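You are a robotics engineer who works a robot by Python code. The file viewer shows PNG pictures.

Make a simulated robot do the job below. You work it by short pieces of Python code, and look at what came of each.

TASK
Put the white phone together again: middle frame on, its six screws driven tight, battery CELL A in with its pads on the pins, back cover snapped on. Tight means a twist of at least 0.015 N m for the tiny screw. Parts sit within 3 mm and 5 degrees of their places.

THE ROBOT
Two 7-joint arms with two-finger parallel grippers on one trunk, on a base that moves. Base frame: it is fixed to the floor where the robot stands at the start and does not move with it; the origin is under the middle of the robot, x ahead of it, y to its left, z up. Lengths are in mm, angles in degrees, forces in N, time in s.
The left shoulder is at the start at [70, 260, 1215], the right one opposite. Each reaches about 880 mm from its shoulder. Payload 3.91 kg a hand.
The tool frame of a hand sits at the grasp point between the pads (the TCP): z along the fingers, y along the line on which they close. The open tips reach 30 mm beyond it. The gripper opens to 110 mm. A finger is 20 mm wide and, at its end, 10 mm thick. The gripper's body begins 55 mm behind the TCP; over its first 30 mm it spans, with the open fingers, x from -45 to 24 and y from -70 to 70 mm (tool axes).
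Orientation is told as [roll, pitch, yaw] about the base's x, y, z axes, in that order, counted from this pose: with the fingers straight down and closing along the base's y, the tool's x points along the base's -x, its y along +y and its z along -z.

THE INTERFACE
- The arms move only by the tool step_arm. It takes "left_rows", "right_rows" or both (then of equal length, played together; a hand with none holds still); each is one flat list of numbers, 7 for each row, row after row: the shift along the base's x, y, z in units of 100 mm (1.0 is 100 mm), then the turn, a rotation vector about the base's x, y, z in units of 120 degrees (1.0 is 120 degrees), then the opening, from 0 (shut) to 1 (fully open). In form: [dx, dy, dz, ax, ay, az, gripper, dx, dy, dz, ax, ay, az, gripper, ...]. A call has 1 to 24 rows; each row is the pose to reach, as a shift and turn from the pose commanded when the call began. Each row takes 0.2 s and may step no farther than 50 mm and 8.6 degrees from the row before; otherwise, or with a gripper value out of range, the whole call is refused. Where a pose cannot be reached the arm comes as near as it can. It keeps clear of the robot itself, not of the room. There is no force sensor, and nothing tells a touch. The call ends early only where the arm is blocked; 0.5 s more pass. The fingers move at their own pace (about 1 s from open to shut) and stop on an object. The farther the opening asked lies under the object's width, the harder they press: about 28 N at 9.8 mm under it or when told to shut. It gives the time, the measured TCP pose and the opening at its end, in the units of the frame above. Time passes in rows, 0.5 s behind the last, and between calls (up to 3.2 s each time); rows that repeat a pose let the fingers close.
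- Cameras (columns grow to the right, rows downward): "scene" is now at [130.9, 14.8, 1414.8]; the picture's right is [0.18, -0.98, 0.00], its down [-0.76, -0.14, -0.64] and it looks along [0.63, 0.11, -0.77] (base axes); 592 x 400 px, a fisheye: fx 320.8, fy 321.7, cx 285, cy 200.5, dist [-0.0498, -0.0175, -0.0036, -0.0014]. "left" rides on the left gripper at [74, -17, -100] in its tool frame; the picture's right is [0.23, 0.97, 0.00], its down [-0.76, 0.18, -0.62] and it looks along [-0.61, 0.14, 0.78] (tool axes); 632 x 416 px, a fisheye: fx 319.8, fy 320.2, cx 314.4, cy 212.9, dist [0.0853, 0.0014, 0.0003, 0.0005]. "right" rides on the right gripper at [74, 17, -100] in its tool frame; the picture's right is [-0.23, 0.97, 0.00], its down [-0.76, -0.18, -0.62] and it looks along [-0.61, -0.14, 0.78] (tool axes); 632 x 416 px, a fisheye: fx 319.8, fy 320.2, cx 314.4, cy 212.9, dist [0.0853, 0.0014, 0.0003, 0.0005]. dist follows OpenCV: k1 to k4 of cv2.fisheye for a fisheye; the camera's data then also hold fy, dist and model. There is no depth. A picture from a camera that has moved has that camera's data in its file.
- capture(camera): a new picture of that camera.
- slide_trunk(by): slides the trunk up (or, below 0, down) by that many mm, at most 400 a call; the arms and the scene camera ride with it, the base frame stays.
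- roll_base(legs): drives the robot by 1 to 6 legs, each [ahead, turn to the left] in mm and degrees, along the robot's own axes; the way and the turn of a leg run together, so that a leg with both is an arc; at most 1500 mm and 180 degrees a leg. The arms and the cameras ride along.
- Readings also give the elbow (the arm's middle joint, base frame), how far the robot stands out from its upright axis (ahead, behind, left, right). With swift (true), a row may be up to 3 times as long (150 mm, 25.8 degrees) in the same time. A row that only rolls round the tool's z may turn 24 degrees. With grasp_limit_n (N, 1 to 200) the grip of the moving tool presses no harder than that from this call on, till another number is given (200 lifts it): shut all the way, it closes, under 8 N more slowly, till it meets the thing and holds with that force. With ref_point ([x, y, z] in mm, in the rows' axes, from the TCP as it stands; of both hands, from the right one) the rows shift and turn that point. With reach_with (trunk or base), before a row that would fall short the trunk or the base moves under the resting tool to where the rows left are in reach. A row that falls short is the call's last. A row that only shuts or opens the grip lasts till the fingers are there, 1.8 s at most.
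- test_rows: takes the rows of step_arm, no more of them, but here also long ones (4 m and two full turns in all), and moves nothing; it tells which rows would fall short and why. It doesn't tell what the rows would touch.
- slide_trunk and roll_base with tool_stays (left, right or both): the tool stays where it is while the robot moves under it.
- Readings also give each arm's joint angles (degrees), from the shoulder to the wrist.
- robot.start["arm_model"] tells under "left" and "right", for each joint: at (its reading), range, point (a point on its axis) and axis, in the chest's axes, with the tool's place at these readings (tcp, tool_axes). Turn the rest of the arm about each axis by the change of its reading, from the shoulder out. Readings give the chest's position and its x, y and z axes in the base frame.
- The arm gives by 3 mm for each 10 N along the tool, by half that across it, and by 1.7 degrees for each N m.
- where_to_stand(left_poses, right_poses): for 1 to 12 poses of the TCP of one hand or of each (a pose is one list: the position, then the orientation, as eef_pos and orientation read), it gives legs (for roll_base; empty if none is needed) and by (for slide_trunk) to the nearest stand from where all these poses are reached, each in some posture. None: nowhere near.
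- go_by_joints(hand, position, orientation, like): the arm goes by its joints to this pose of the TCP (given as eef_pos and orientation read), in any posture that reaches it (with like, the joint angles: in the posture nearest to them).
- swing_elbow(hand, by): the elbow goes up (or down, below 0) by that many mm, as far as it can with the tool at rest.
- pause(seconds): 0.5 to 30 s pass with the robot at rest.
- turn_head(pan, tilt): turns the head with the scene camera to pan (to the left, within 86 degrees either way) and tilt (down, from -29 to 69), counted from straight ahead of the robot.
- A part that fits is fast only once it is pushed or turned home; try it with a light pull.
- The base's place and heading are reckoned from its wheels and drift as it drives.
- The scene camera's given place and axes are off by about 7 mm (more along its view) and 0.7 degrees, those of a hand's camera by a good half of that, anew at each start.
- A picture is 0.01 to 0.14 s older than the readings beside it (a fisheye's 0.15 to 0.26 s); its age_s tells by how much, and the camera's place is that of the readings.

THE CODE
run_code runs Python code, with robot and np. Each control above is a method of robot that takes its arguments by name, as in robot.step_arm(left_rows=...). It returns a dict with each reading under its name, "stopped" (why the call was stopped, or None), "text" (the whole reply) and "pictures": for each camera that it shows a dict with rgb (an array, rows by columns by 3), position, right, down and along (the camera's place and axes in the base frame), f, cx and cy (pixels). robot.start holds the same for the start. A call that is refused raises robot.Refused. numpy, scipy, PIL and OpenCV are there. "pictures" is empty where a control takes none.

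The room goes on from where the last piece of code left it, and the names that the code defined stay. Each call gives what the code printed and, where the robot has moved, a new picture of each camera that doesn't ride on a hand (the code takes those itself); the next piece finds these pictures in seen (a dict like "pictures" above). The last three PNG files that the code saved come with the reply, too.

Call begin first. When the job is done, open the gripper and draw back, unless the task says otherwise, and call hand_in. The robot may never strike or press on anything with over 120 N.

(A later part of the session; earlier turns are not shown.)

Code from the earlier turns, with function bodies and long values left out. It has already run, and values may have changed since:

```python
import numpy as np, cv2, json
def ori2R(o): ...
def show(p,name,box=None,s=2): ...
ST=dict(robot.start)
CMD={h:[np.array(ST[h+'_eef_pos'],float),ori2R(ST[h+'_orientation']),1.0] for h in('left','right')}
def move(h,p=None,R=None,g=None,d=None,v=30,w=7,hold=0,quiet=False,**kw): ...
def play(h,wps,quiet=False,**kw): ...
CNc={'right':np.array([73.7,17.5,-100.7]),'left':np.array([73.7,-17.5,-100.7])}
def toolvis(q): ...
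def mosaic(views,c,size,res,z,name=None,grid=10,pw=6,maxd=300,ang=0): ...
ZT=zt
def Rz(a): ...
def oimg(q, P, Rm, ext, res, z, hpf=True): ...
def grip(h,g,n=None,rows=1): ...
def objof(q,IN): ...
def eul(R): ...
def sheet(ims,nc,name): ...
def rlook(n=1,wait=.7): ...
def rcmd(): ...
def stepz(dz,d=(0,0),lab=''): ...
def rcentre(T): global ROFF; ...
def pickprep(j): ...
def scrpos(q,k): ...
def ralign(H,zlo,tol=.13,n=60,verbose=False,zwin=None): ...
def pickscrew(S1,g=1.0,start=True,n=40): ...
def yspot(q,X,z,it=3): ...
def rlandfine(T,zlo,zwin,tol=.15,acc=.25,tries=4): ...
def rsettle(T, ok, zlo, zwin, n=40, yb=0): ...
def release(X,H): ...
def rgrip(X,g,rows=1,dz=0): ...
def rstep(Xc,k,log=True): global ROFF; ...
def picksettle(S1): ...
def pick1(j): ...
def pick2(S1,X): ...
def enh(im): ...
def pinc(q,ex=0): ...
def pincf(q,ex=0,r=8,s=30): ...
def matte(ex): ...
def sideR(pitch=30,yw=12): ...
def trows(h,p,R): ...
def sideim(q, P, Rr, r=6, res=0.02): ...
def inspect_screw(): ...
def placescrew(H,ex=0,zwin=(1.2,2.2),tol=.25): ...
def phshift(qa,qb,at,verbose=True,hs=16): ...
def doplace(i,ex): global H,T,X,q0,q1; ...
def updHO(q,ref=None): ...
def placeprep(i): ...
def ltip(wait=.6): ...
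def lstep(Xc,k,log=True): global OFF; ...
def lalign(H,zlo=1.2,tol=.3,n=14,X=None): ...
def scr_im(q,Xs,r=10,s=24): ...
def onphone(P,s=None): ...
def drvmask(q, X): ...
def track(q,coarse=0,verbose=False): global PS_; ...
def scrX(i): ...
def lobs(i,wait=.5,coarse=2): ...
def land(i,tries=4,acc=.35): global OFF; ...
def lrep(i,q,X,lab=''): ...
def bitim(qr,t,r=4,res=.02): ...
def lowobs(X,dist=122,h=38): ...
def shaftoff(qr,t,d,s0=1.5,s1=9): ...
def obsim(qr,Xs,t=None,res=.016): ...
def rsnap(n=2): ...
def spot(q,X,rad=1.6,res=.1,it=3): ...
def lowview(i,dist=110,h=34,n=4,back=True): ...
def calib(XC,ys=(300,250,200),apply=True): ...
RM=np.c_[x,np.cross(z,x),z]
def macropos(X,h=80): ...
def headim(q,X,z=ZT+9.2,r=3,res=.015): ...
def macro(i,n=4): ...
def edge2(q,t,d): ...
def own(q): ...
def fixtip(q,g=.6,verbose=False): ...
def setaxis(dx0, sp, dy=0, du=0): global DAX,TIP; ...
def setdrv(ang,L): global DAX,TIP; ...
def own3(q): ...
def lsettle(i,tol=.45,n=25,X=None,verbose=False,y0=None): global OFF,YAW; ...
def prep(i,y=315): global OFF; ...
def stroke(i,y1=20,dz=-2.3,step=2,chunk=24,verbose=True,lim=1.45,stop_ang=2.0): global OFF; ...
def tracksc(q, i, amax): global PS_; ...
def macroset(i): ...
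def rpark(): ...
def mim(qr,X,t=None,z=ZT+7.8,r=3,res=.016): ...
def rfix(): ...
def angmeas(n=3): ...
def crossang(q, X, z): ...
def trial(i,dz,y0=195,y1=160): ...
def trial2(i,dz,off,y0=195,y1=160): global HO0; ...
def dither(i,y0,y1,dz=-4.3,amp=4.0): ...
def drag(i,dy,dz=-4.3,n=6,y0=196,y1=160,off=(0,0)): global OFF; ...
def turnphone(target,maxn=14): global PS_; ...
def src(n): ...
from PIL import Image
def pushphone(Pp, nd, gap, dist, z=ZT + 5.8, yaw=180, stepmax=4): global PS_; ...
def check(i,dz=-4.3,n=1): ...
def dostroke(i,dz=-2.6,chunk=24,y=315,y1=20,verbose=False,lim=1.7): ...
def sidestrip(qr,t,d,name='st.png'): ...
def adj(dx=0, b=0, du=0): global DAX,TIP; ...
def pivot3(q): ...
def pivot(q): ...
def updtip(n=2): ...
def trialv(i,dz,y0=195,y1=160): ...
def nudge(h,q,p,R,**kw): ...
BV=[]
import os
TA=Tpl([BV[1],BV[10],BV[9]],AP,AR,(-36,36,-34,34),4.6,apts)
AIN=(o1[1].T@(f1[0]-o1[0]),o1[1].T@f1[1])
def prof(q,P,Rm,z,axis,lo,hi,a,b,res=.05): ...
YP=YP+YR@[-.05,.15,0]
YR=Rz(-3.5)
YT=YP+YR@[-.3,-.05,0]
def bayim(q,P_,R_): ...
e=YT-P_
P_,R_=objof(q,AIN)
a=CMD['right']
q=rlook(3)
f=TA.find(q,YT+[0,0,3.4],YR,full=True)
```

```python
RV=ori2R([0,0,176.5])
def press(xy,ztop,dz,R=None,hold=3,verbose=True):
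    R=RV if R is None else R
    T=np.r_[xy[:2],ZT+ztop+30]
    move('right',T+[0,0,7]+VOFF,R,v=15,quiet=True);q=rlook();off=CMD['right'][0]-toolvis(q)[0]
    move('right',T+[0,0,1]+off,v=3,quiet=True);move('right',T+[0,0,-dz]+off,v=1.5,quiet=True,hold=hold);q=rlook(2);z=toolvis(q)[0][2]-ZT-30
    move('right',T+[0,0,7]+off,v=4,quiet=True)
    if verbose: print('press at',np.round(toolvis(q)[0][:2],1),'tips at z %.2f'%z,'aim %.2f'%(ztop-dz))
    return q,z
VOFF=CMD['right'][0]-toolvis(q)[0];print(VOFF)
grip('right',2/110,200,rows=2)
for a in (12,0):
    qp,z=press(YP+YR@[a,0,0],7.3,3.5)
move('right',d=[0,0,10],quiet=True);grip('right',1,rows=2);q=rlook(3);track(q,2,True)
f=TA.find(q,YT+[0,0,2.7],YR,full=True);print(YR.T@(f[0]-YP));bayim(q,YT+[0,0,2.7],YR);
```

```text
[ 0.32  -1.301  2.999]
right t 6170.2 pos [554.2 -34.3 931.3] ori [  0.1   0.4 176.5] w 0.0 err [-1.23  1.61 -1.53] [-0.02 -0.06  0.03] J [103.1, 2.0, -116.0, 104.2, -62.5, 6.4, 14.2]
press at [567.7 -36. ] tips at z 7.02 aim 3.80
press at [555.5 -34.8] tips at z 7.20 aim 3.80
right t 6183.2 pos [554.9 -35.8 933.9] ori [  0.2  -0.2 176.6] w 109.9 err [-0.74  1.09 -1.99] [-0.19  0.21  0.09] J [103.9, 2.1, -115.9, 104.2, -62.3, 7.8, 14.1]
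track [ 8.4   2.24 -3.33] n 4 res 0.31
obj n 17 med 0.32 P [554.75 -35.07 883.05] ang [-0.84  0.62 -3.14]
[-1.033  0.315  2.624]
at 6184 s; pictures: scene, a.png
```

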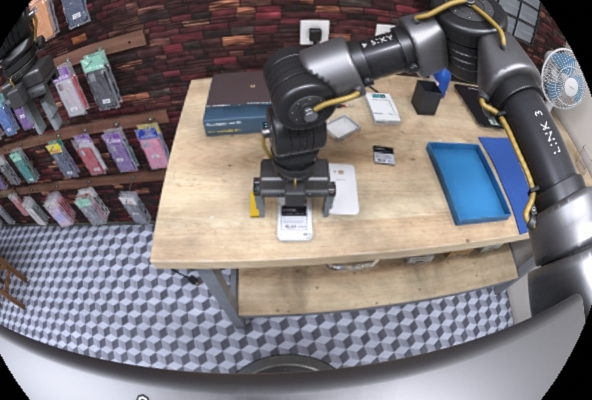

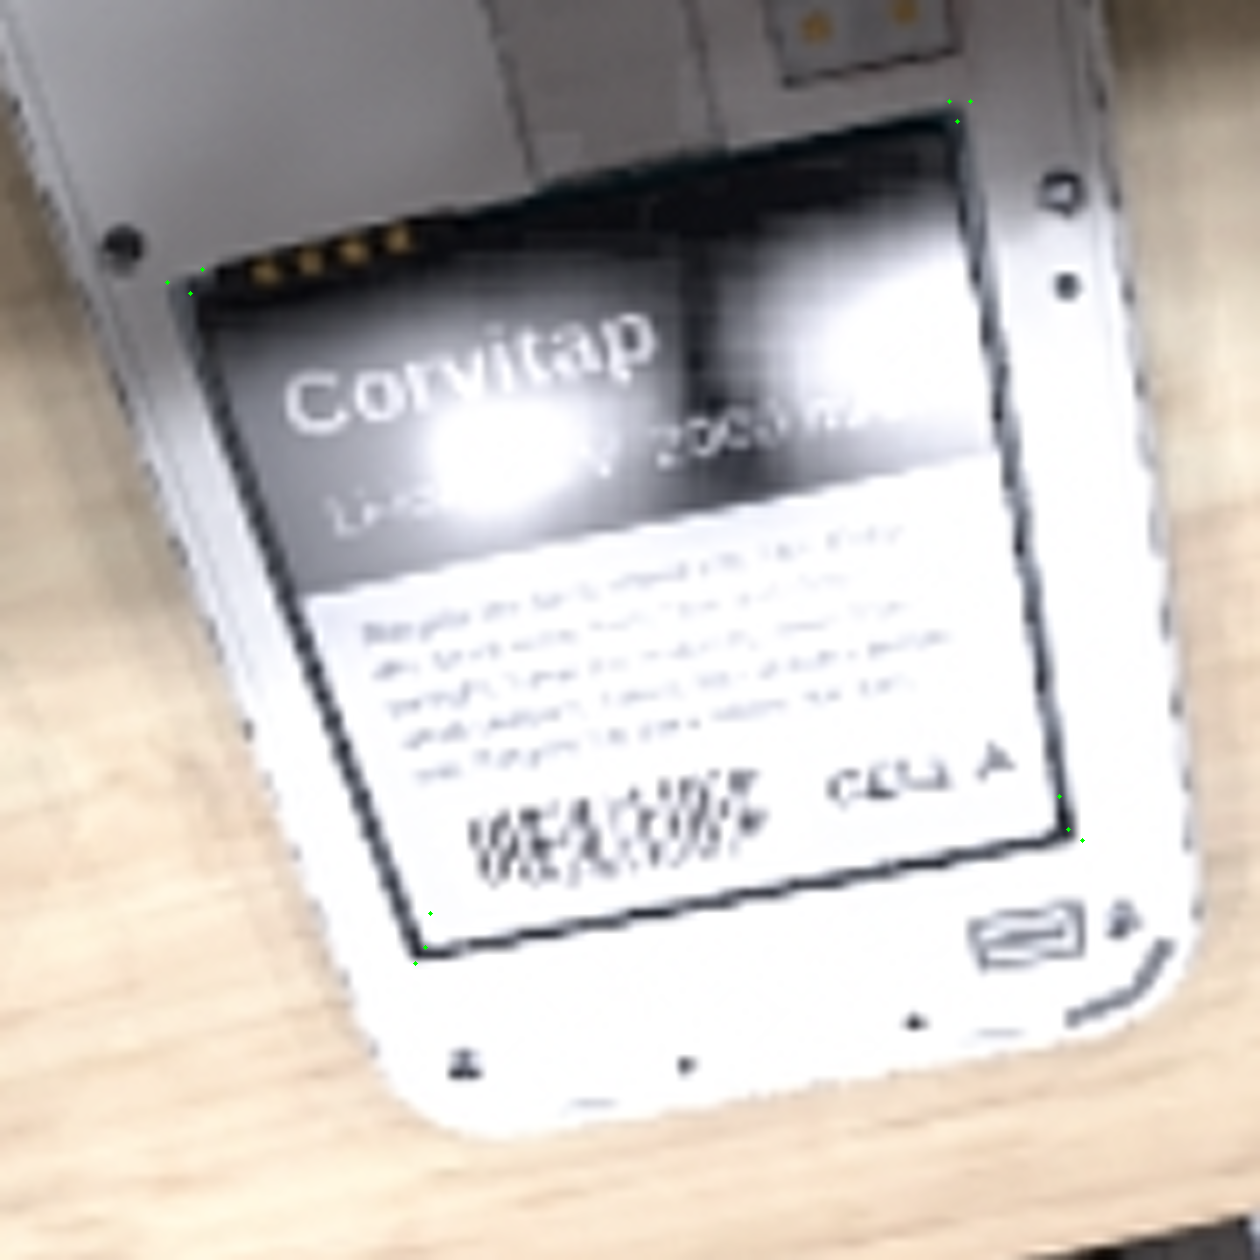

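```python
grip('right',2/110,200,rows=2)
T=np.r_[(YP+YR@[-2,4,0])[:2],ZT+7.2+30]
move('right',T+[0,0,7]+VOFF,RV,v=15,quiet=True);q=rlook();off=CMD['right'][0]-toolvis(q)[0]
move('right',T+[0,0,1]+off,v=3,quiet=True);move('right',T+[0,0,-1.5]+off,v=1.5,quiet=True);q=rlook();print(toolvis(q)[0]-T)
move('right',T+YR@[2.6,0,-1.5]+off,v=1,quiet=True,hold=2);q=rlook();print(toolvis(q)[0]-T)
move('right',d=[0,0,6],v=6,quiet=True);move('right',d=[0,0,12],quiet=True);grip('right',1,rows=2);q=rlook(4);track(q,2,True)
f=TA.find(q,YT+[0,0,2.7],YR,full=True);f=TA.find(q,YT+[0,0,2.65],YR);print(YR.T@(f[0]-YP));bayim(q,YT+[0,0,2.7],YR);
```

```text
right t 6185.5 pos [556.3 -35.2 933.6] ori [  0.2  -0.4 176.6] w 0.0 err [ 0.63  1.68 -2.29] [-0.18  0.41  0.09] J [103.9, 2.1, -116.0, 104.1, -62.3, 7.8, 13.9]
[ 0.228 -0.313  0.058]
[ 1.949 -0.468  0.05 ]
right t 6193.8 pos [557.2 -34.  935.8] ori [ -0.2  -0.2 176.6] w 109.7 err [ 0.2  -0.48 -0.11] [0.21 0.19 0.09] J [103.7, 1.9, -116.2, 103.5, -61.8, 7.7, 13.7]
track [ 9.95  1.93 -3.32] n 4 res 0.11
obj n 18 med 0.31 P [556.47 -35.38 883.16] ang [-0.65  0.51 -3.02]
obj n 18 med 0.36 P [556.44 -35.33 883.08] ang [ 0.    0.   -3.21]
[0.673 0.156 2.65 ]
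at 6195 s; pictures: scene, a.png
```

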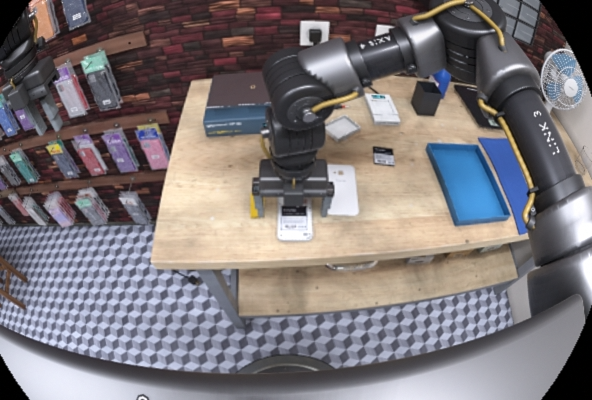

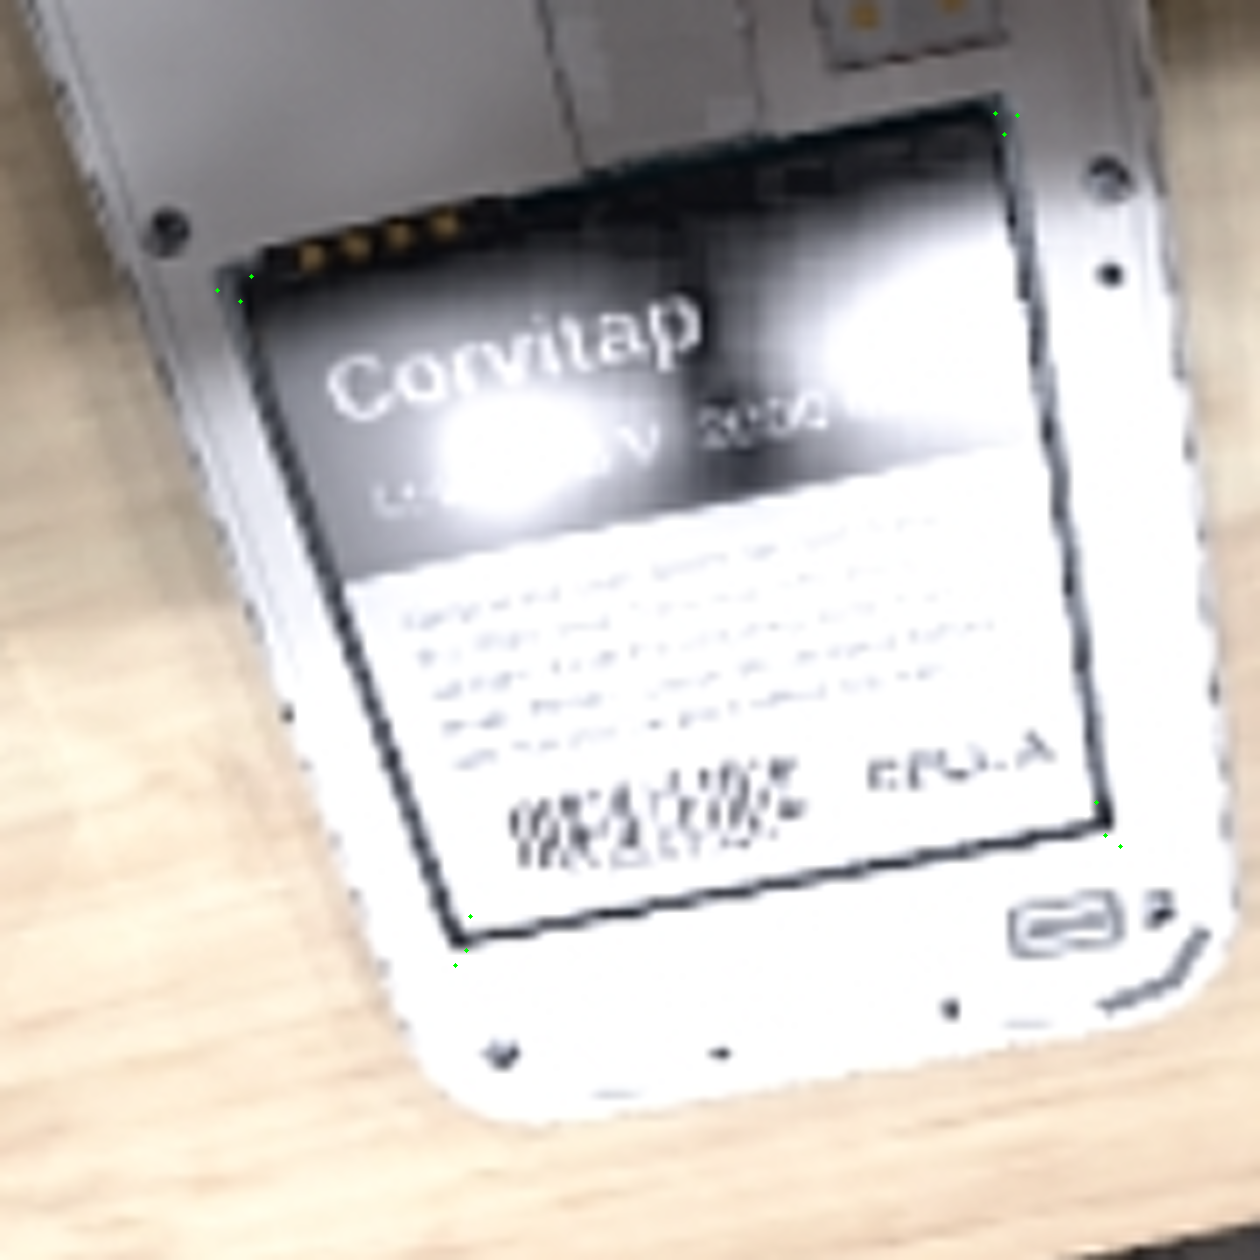

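```python
YP=YP+[1.55,-.1,0]
grip('right',2/110,200,rows=2)
move('right',[540,-60,ZT+110],v=25,quiet=True)
Xp=YP+YR@[28,15,7]
pm=np.r_[Xp[0]+2,Xp[1]-40,ZT+80]-RM@CNc['right'];move('right',pm+[0,-40,30],RM,v=25,w=6,quiet=True);move('right',pm,RM,v=15)
qm=rlook(6);show(qm,'b.png')
im,_=oimg(qm,YP,YR,(18,38,2,32),.025,6.5,False);Image.fromarray((np.clip(im/200.,0,1)**.55*255).astype(np.uint8)).save('a.png')
```

```text
right t 6196.1 pos [557.6 -33.9 935.2] ori [ -0.2  -0.2 176.7] w 0.1 err [ 0.56 -0.42 -0.71] [0.21 0.19 0.19] J [103.7, 1.9, -116.1, 103.7, -61.9, 7.7, 13.8]
right t 6201.4 pos [515.5  34.8 941. ] ori [-67.8   0.2 180. ] w 0.1 err [-0.48  2.51 -0.81] [-0.2  -0.2  -0.01] J [69.1, 32.3, -101.7, 115.1, -9.9, -2.4, -27.0]
at 6202 s; pictures: scene, b.png, a.png
```

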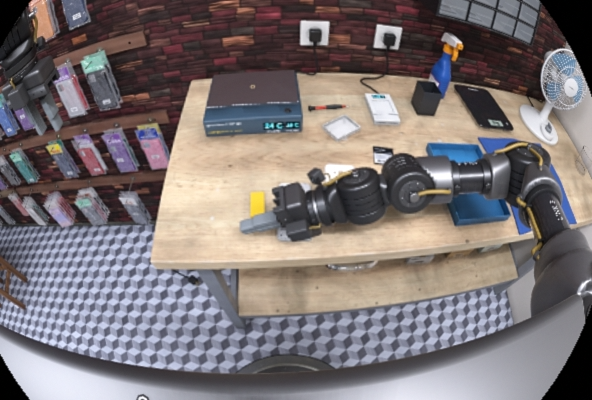

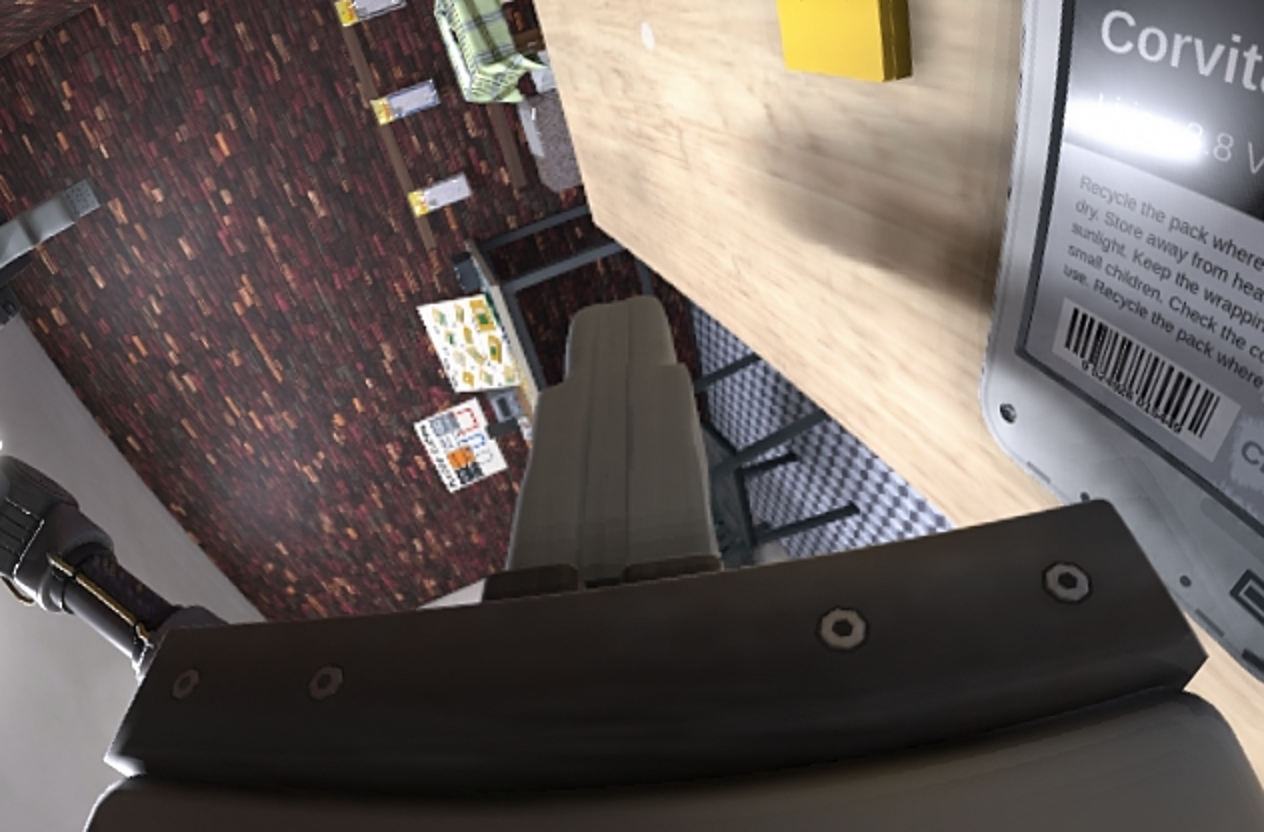

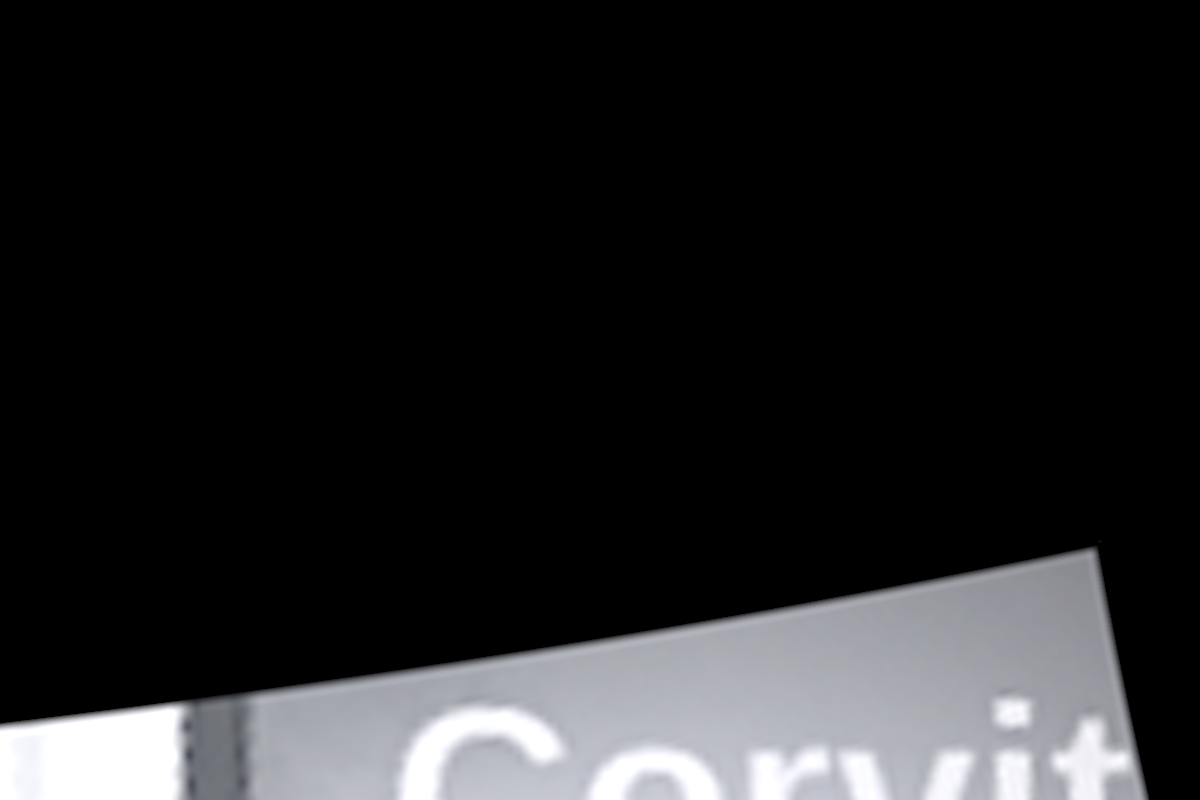

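```python
move('right',d=[16,-5,0],v=10)
qm=rlook(6);show(qm,'b.png')
im,_=oimg(qm,YP,YR,(18,38,2,32),.025,6.5,False);Image.fromarray((np.clip(im/200.,0,1)**.55*255).astype(np.uint8)).save('a.png')
```

```text
right t 6202.8 pos [531.3  28.  940.9] ori [ -67.8    0.2 -179.9] w 0.1 err [-0.67  0.73 -0.91] [-0.2  -0.2   0.09] J [70.6, 32.5, -102.3, 112.7, -9.6, 0.7, -26.4]
at 6203 s; pictures: scene, b.png, a.png
```

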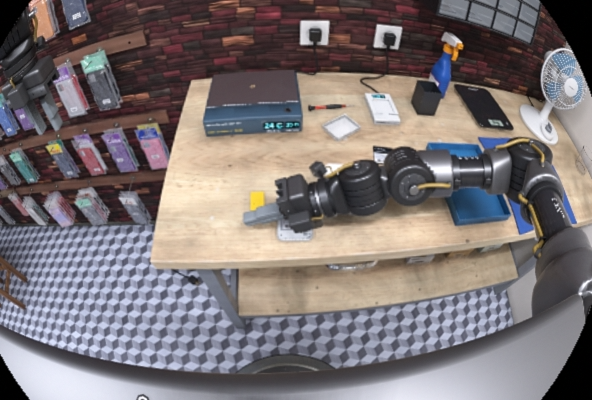

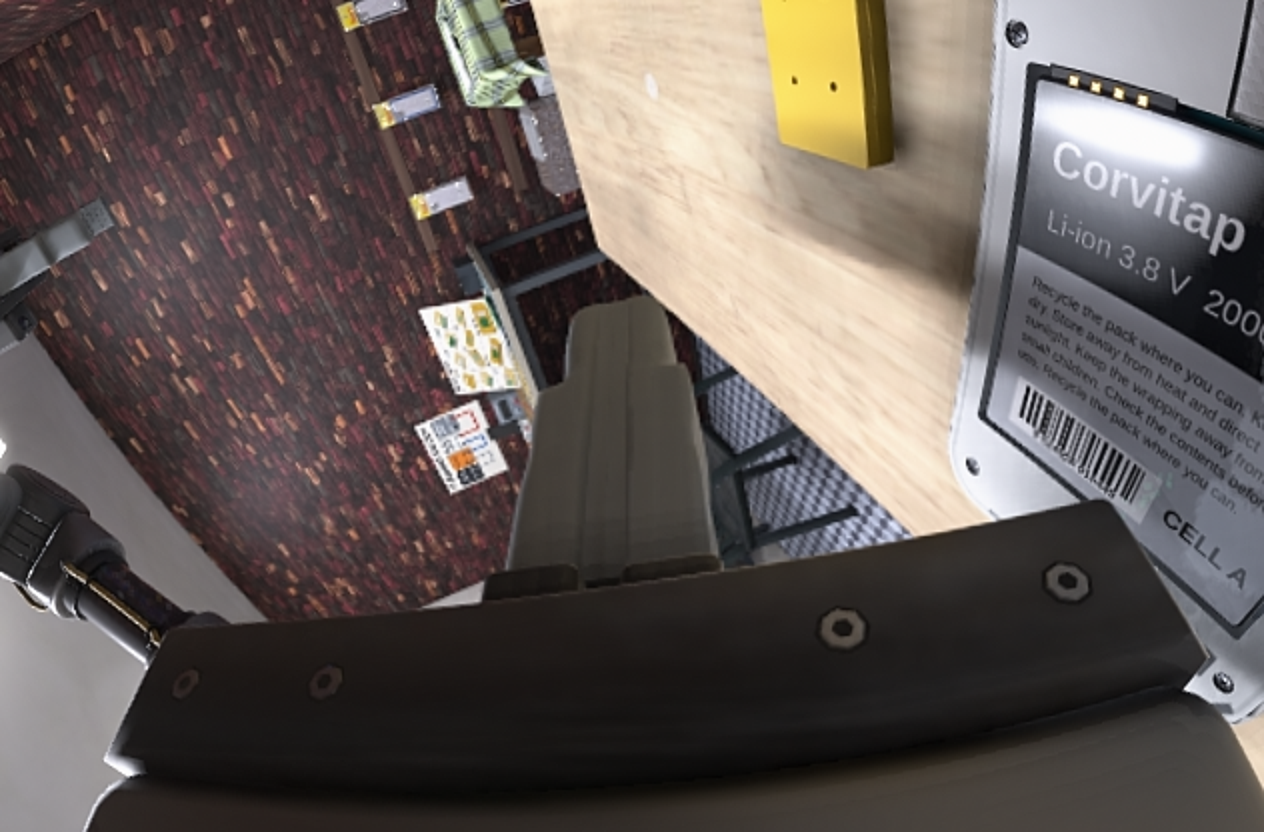

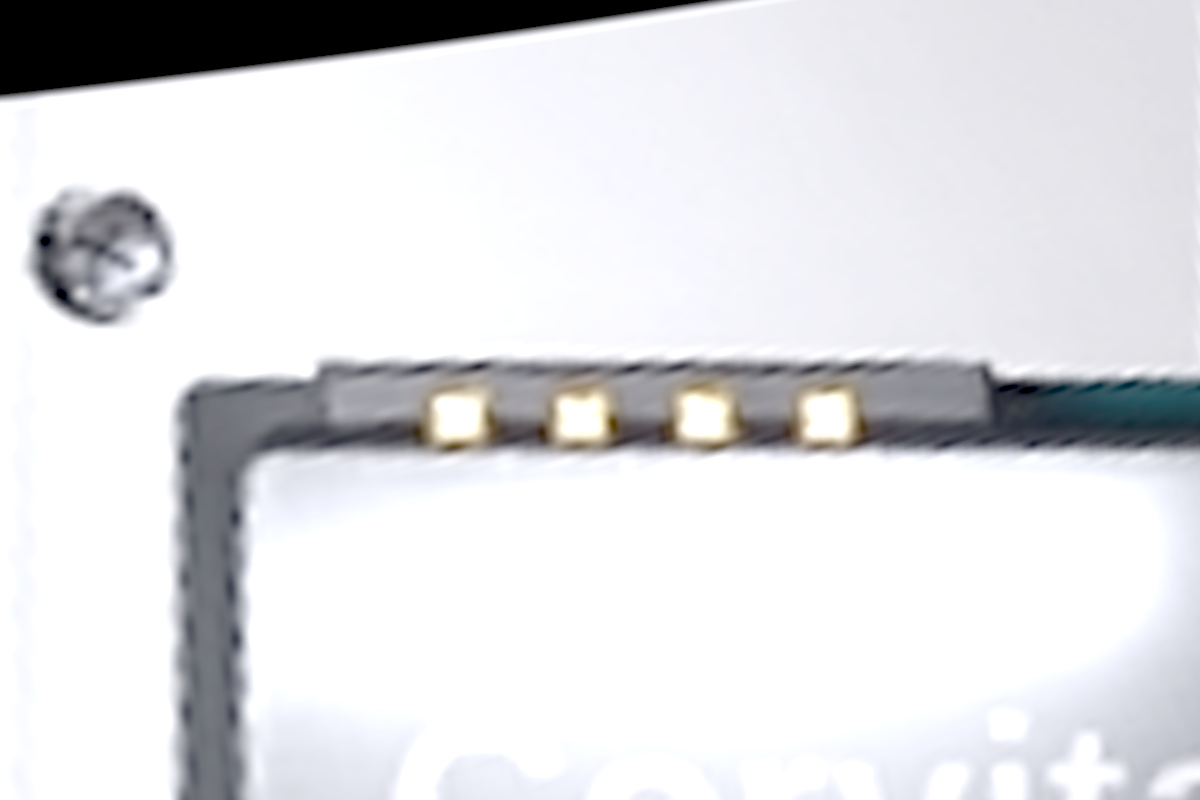

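```python
move('right',d=[0,-150,10],v=30,quiet=True)
pm=np.array([650,-235,ZT+80])-RM@CNc['right'];move('right',pm,RM,v=25,quiet=True)
qs1=rlook(4);show(qs1,'b.png')
ims=[]
for k,z in ((6,4),(7,4),(1,4)):
    mosaic([BV[k]],(630,-143),(160,100),0.16,ZT+z,'t.png',10);ims.append(np.array(Image.open('t.png')))
os.remove('t.png');sheet(ims,3,'a.png')
```

```text
localize failed 5
at 6207 s; pictures: scene, b.png, a.png
```

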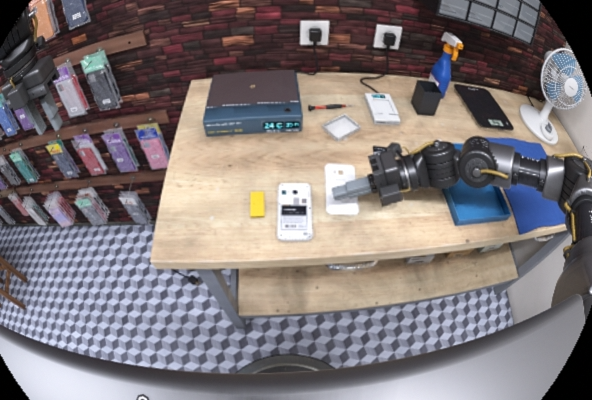

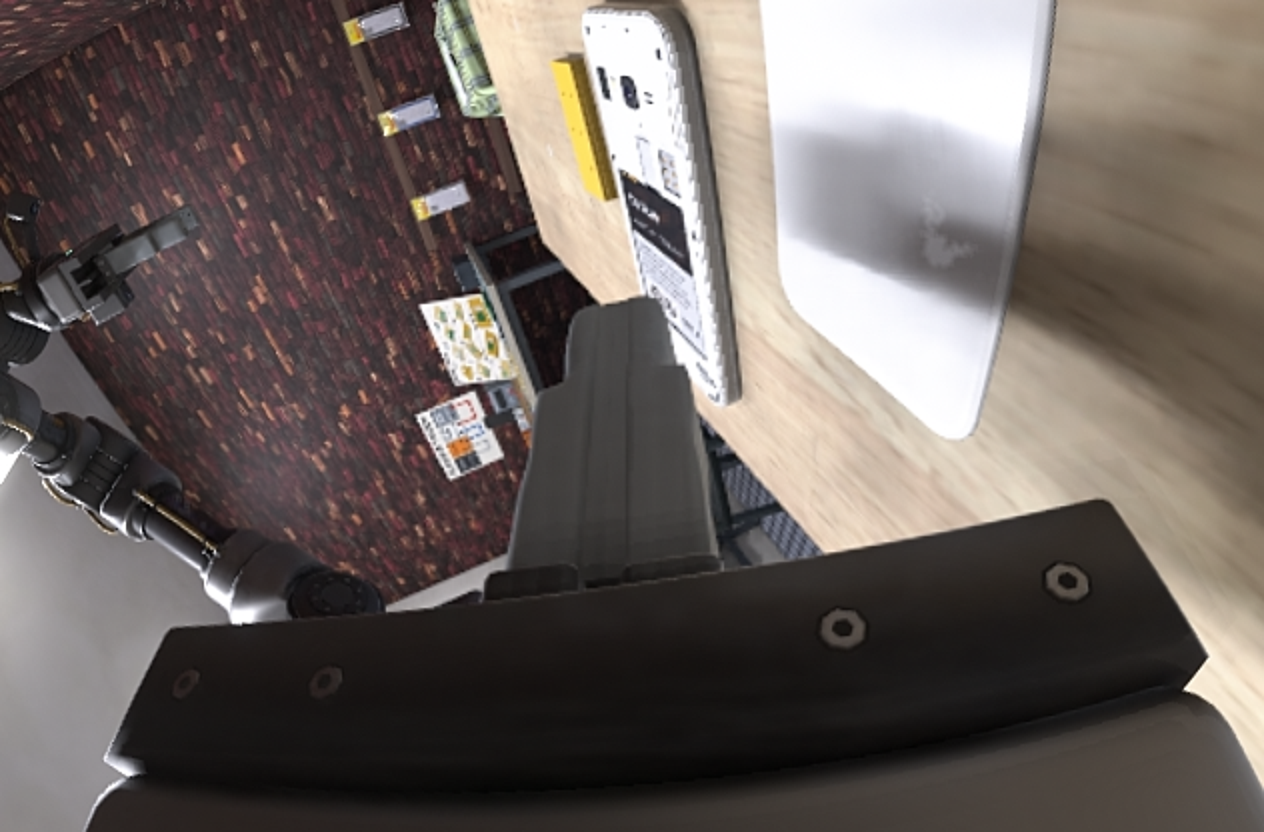

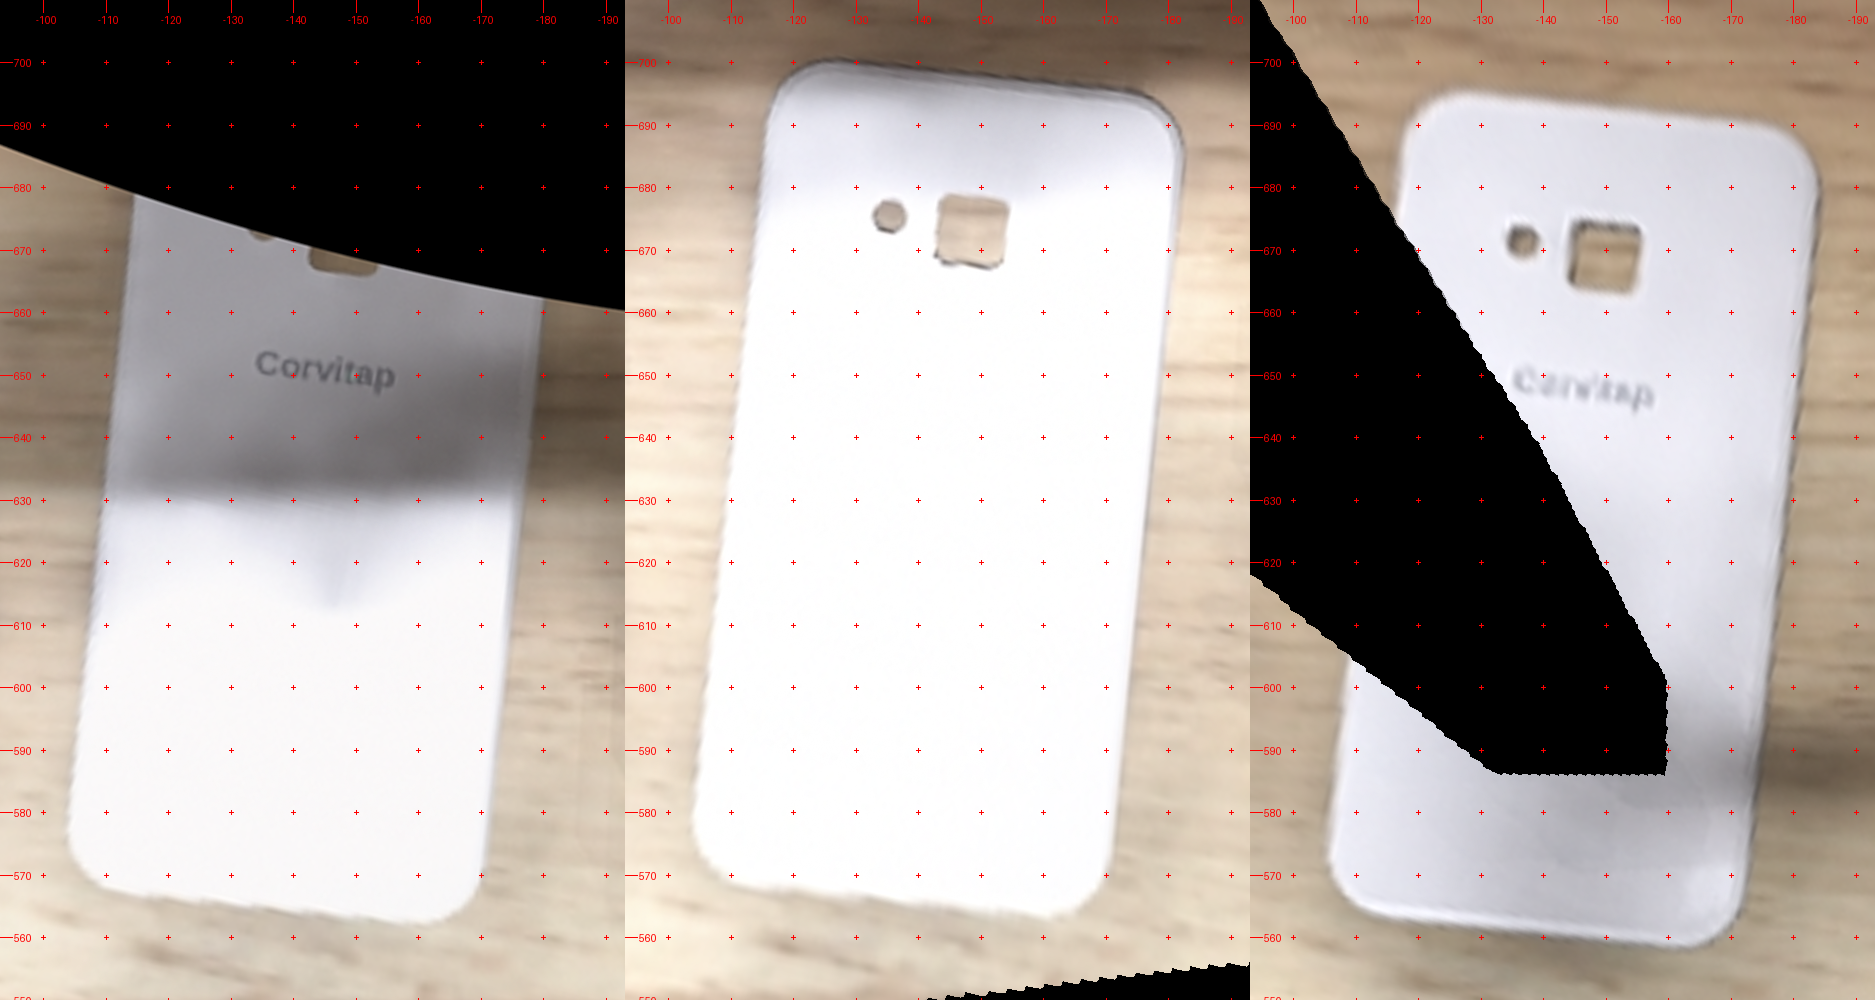

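```python
def zscan(qa,qb,ext,zs,P=np.array([0,0,ZT]),Rm=np.eye(3),res=.15):
    out=[]
    for z in zs:
        a,ma=oimg(qa,P,Rm,ext,res,z);b,mb=oimg(qb,P,Rm,ext,res,z);m=(ma>0)&(mb>0)
        out.append(np.corrcoef(a[m],b[m])[0,1] if m.sum()>500 else 0)
    return round(float(zs[int(np.argmax(out))]),2),round(max(out),2)
zs=np.arange(-1,6,.1)
for pa in ((7,1),(7,0),(8,1),(8,10),(7,10),(8,9),(2,10),(6,1),(6,10),(6,8)):
    print(pa,'holes',zscan(BV[pa[0]],BV[pa[1]],(663,680,-158,-131),zs),'text',zscan(BV[pa[0]],BV[pa[1]],(644,656,-160,-131),zs))
ims=[]
for k in (7,8,1,10):
    mosaic([BV[k]],(630,-143),(160,90),0.19,ZT+1.5,'t.png',10);ims.append(np.array(Image.open('t.png')))
os.remove('t.png');sheet(ims,4,'a.png')
show(qs1,'b.png',(440,120,540,240),8)
```

```text
(7, 1) holes (1.5, np.float64(0.83)) text (3.8, np.float64(0.09))
(7, 0) holes (1.5, np.float64(0.83)) text (4.4, np.float64(0.14))
(8, 1) holes (1.5, np.float64(0.9)) text (1.4, np.float64(0.82))
(8, 10) holes (1.4, np.float64(0.9)) text (1.3, np.float64(0.91))
(7, 10) holes (1.5, np.float64(0.85)) text (4.6, np.float64(0.1))
(8, 9) holes (1.3, np.float64(0.96)) text (-1.0, 0)
(2, 10) holes (1.4, np.float64(0.45)) text (5.9, np.float64(0.12))
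(6, 1) holes (-1.0, np.float64(0.2)) text (1.4, np.float64(0.83))
(6, 10) holes (-1.0, np.float64(0.21)) text (1.3, np.float64(0.92))
(6, 8) holes (1.3, np.float64(0.06)) text (1.4, np.float64(0.88))
at 6207 s; pictures: a.png, b.png
```

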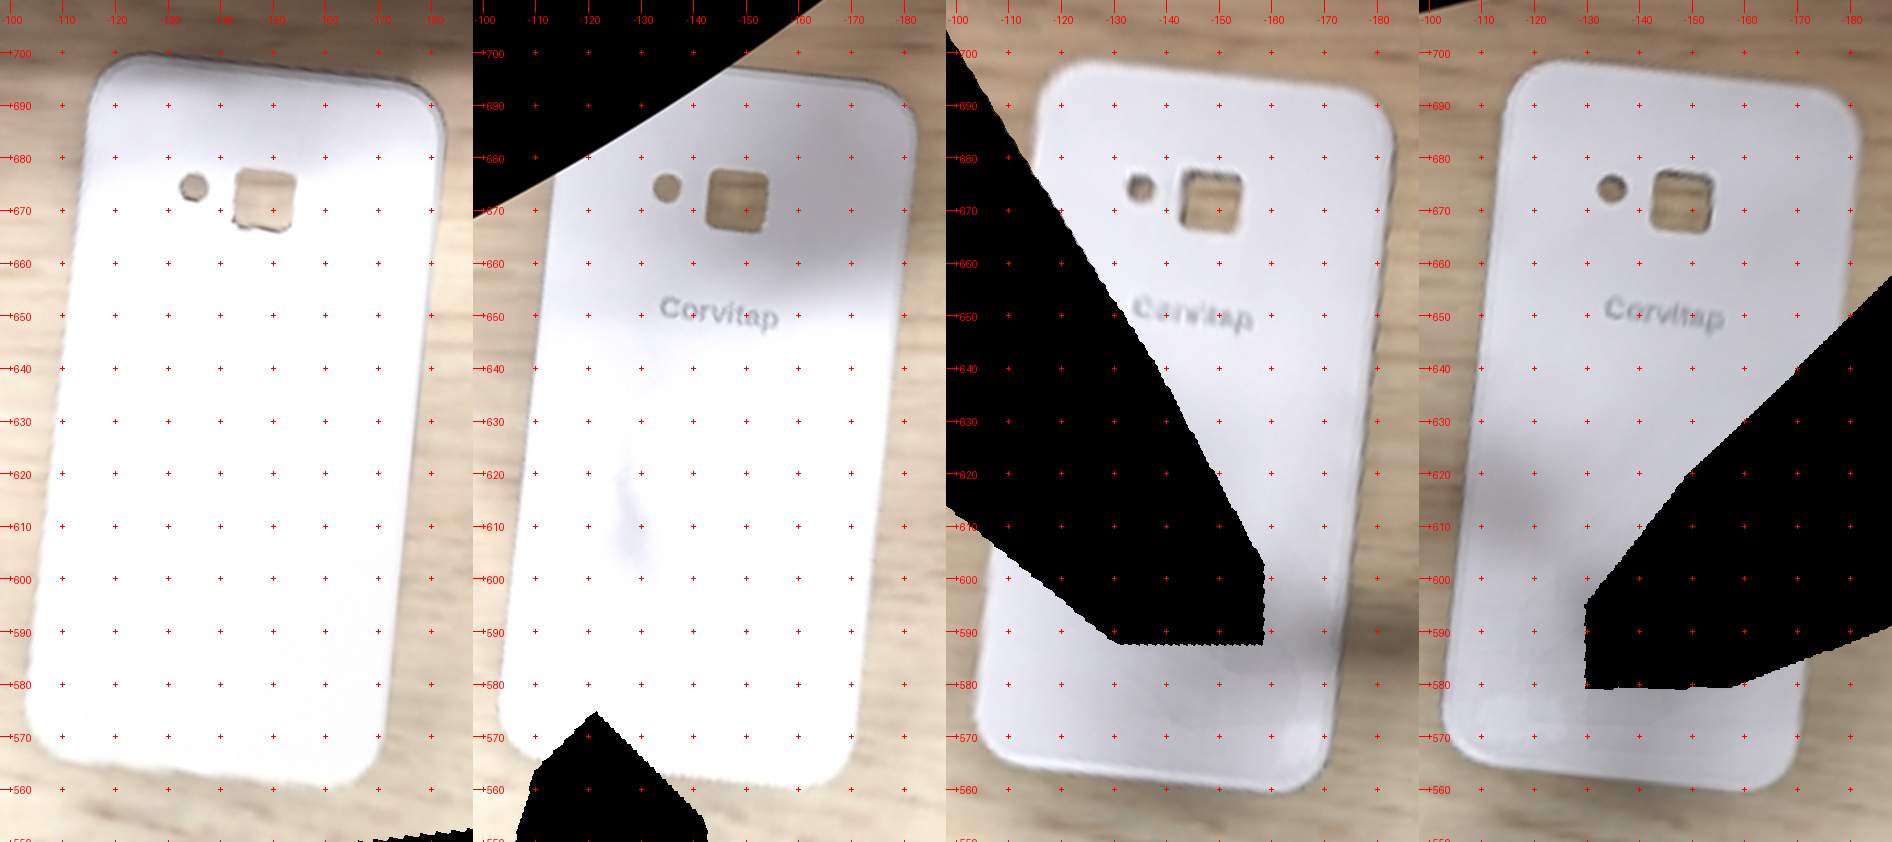

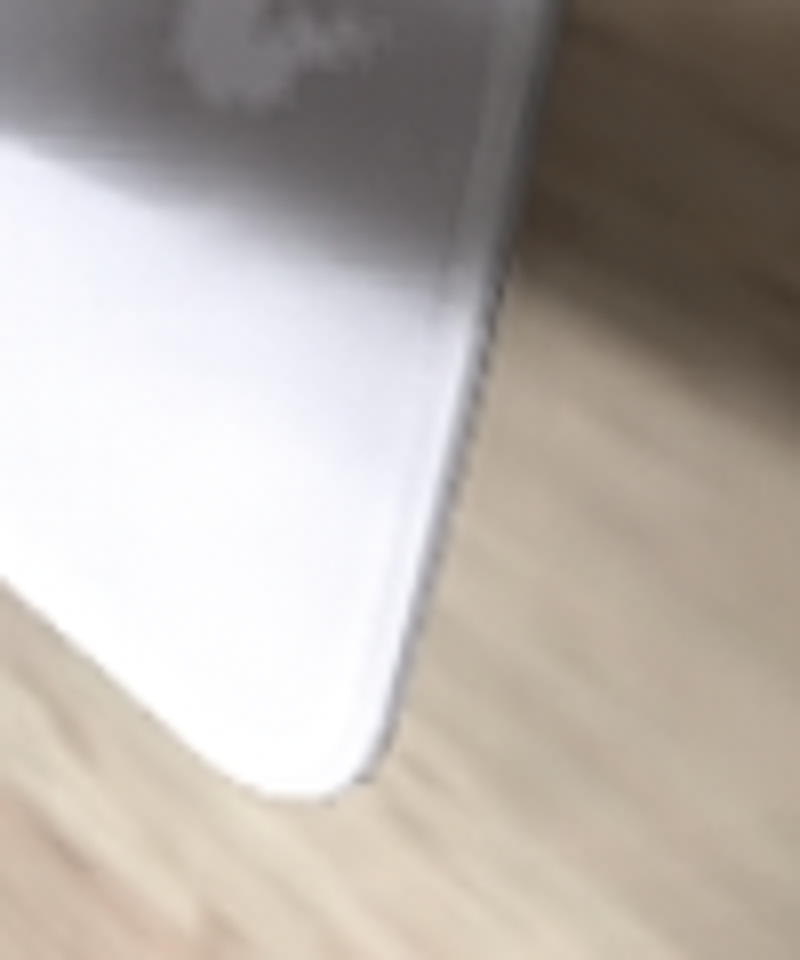

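```python
move('right',d=[0,0,50],v=25,quiet=True);move('right',[600,-150,ZT+100],[0,0,180],v=25,w=6,quiet=True);grip('right',1,rows=2)
CV=[]
for p_,o_ in [([625,-143,ZT+55],[0,0,174]),([570,-137,ZT+55],[0,0,174]),([600,-42,ZT+60],[0,0,176]),([560,-38,ZT+60],[0,0,176]),([500,-38,ZT+60],[0,0,176]),([580,-110,ZT+60],[0,0,266])]:
    r=move('right',p_,o_,v=30,w=8,quiet=True);q=rlook(3);CV.append(q);print(p_,o_,q.get('ninl'),r.get('bad'))
for q in CV[2:]: track(q,3,True)
CP=np.array([629.8,-143.0,ZT]);CR=Rz(-5.8)
PP=np.r_[onphone([566,-40.5])[0],ZT];PR=Rz(-3.5);print(PP)
def gridim(q,P,Rm,z,ext=(-75,75,-42,42),res=.15):
    im,mk=oimg(q,P,Rm,ext,res,z,False);im=im.copy()
    for u in range(-70,71,10):
        for v in range(-40,41,10): cv2.circle(im,(int((ext[3]-v)/res),int((ext[1]-u)/res)),1,(255,0,0),-1)
    return im
sheet([gridim(CV[0],CP,CR,1.0),gridim(CV[2],PP,PR,8),gridim(CV[5],PP,PR,8)],3,'a.png')
```

```text
right t 6212.3 pos [ 599.5 -150.2  979.3] ori [  0.2  -0.2 179.8] w 109.6 err [-0.48 -0.16 -1.16] [-0.2   0.2  -0.21] J [107.6, 19.2, -114.9, 106.2, -67.4, 10.8, -4.4]
[625, -143, np.float64(935.4301879079261)] [0, 0, 174] 242 None
[570, -137, np.float64(935.4301879079261)] [0, 0, 174] 161 None
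[600, -42, np.float64(940.4301879079261)] [0, 0, 176] 314 None
[560, -38, np.float64(940.4301879079261)] [0, 0, 176] 274 None
[500, -38, np.float64(940.4301879079261)] [0, 0, 176] 220 None
[580, -110, np.float64(940.4301879079261)] [0, 0, 266] 148 None
track [ 9.9   1.99 -3.22] n 6 res 0.35
track [ 9.98  2.03 -3.27] n 4 res 0.11
track [10.01  1.55 -3.56] n 2 res 0.02
track [ 9.94  1.57 -3.45] n 2 res 0.02
[575.955 -38.752 880.43 ]
at 6224 s; pictures: scene, a.png
```

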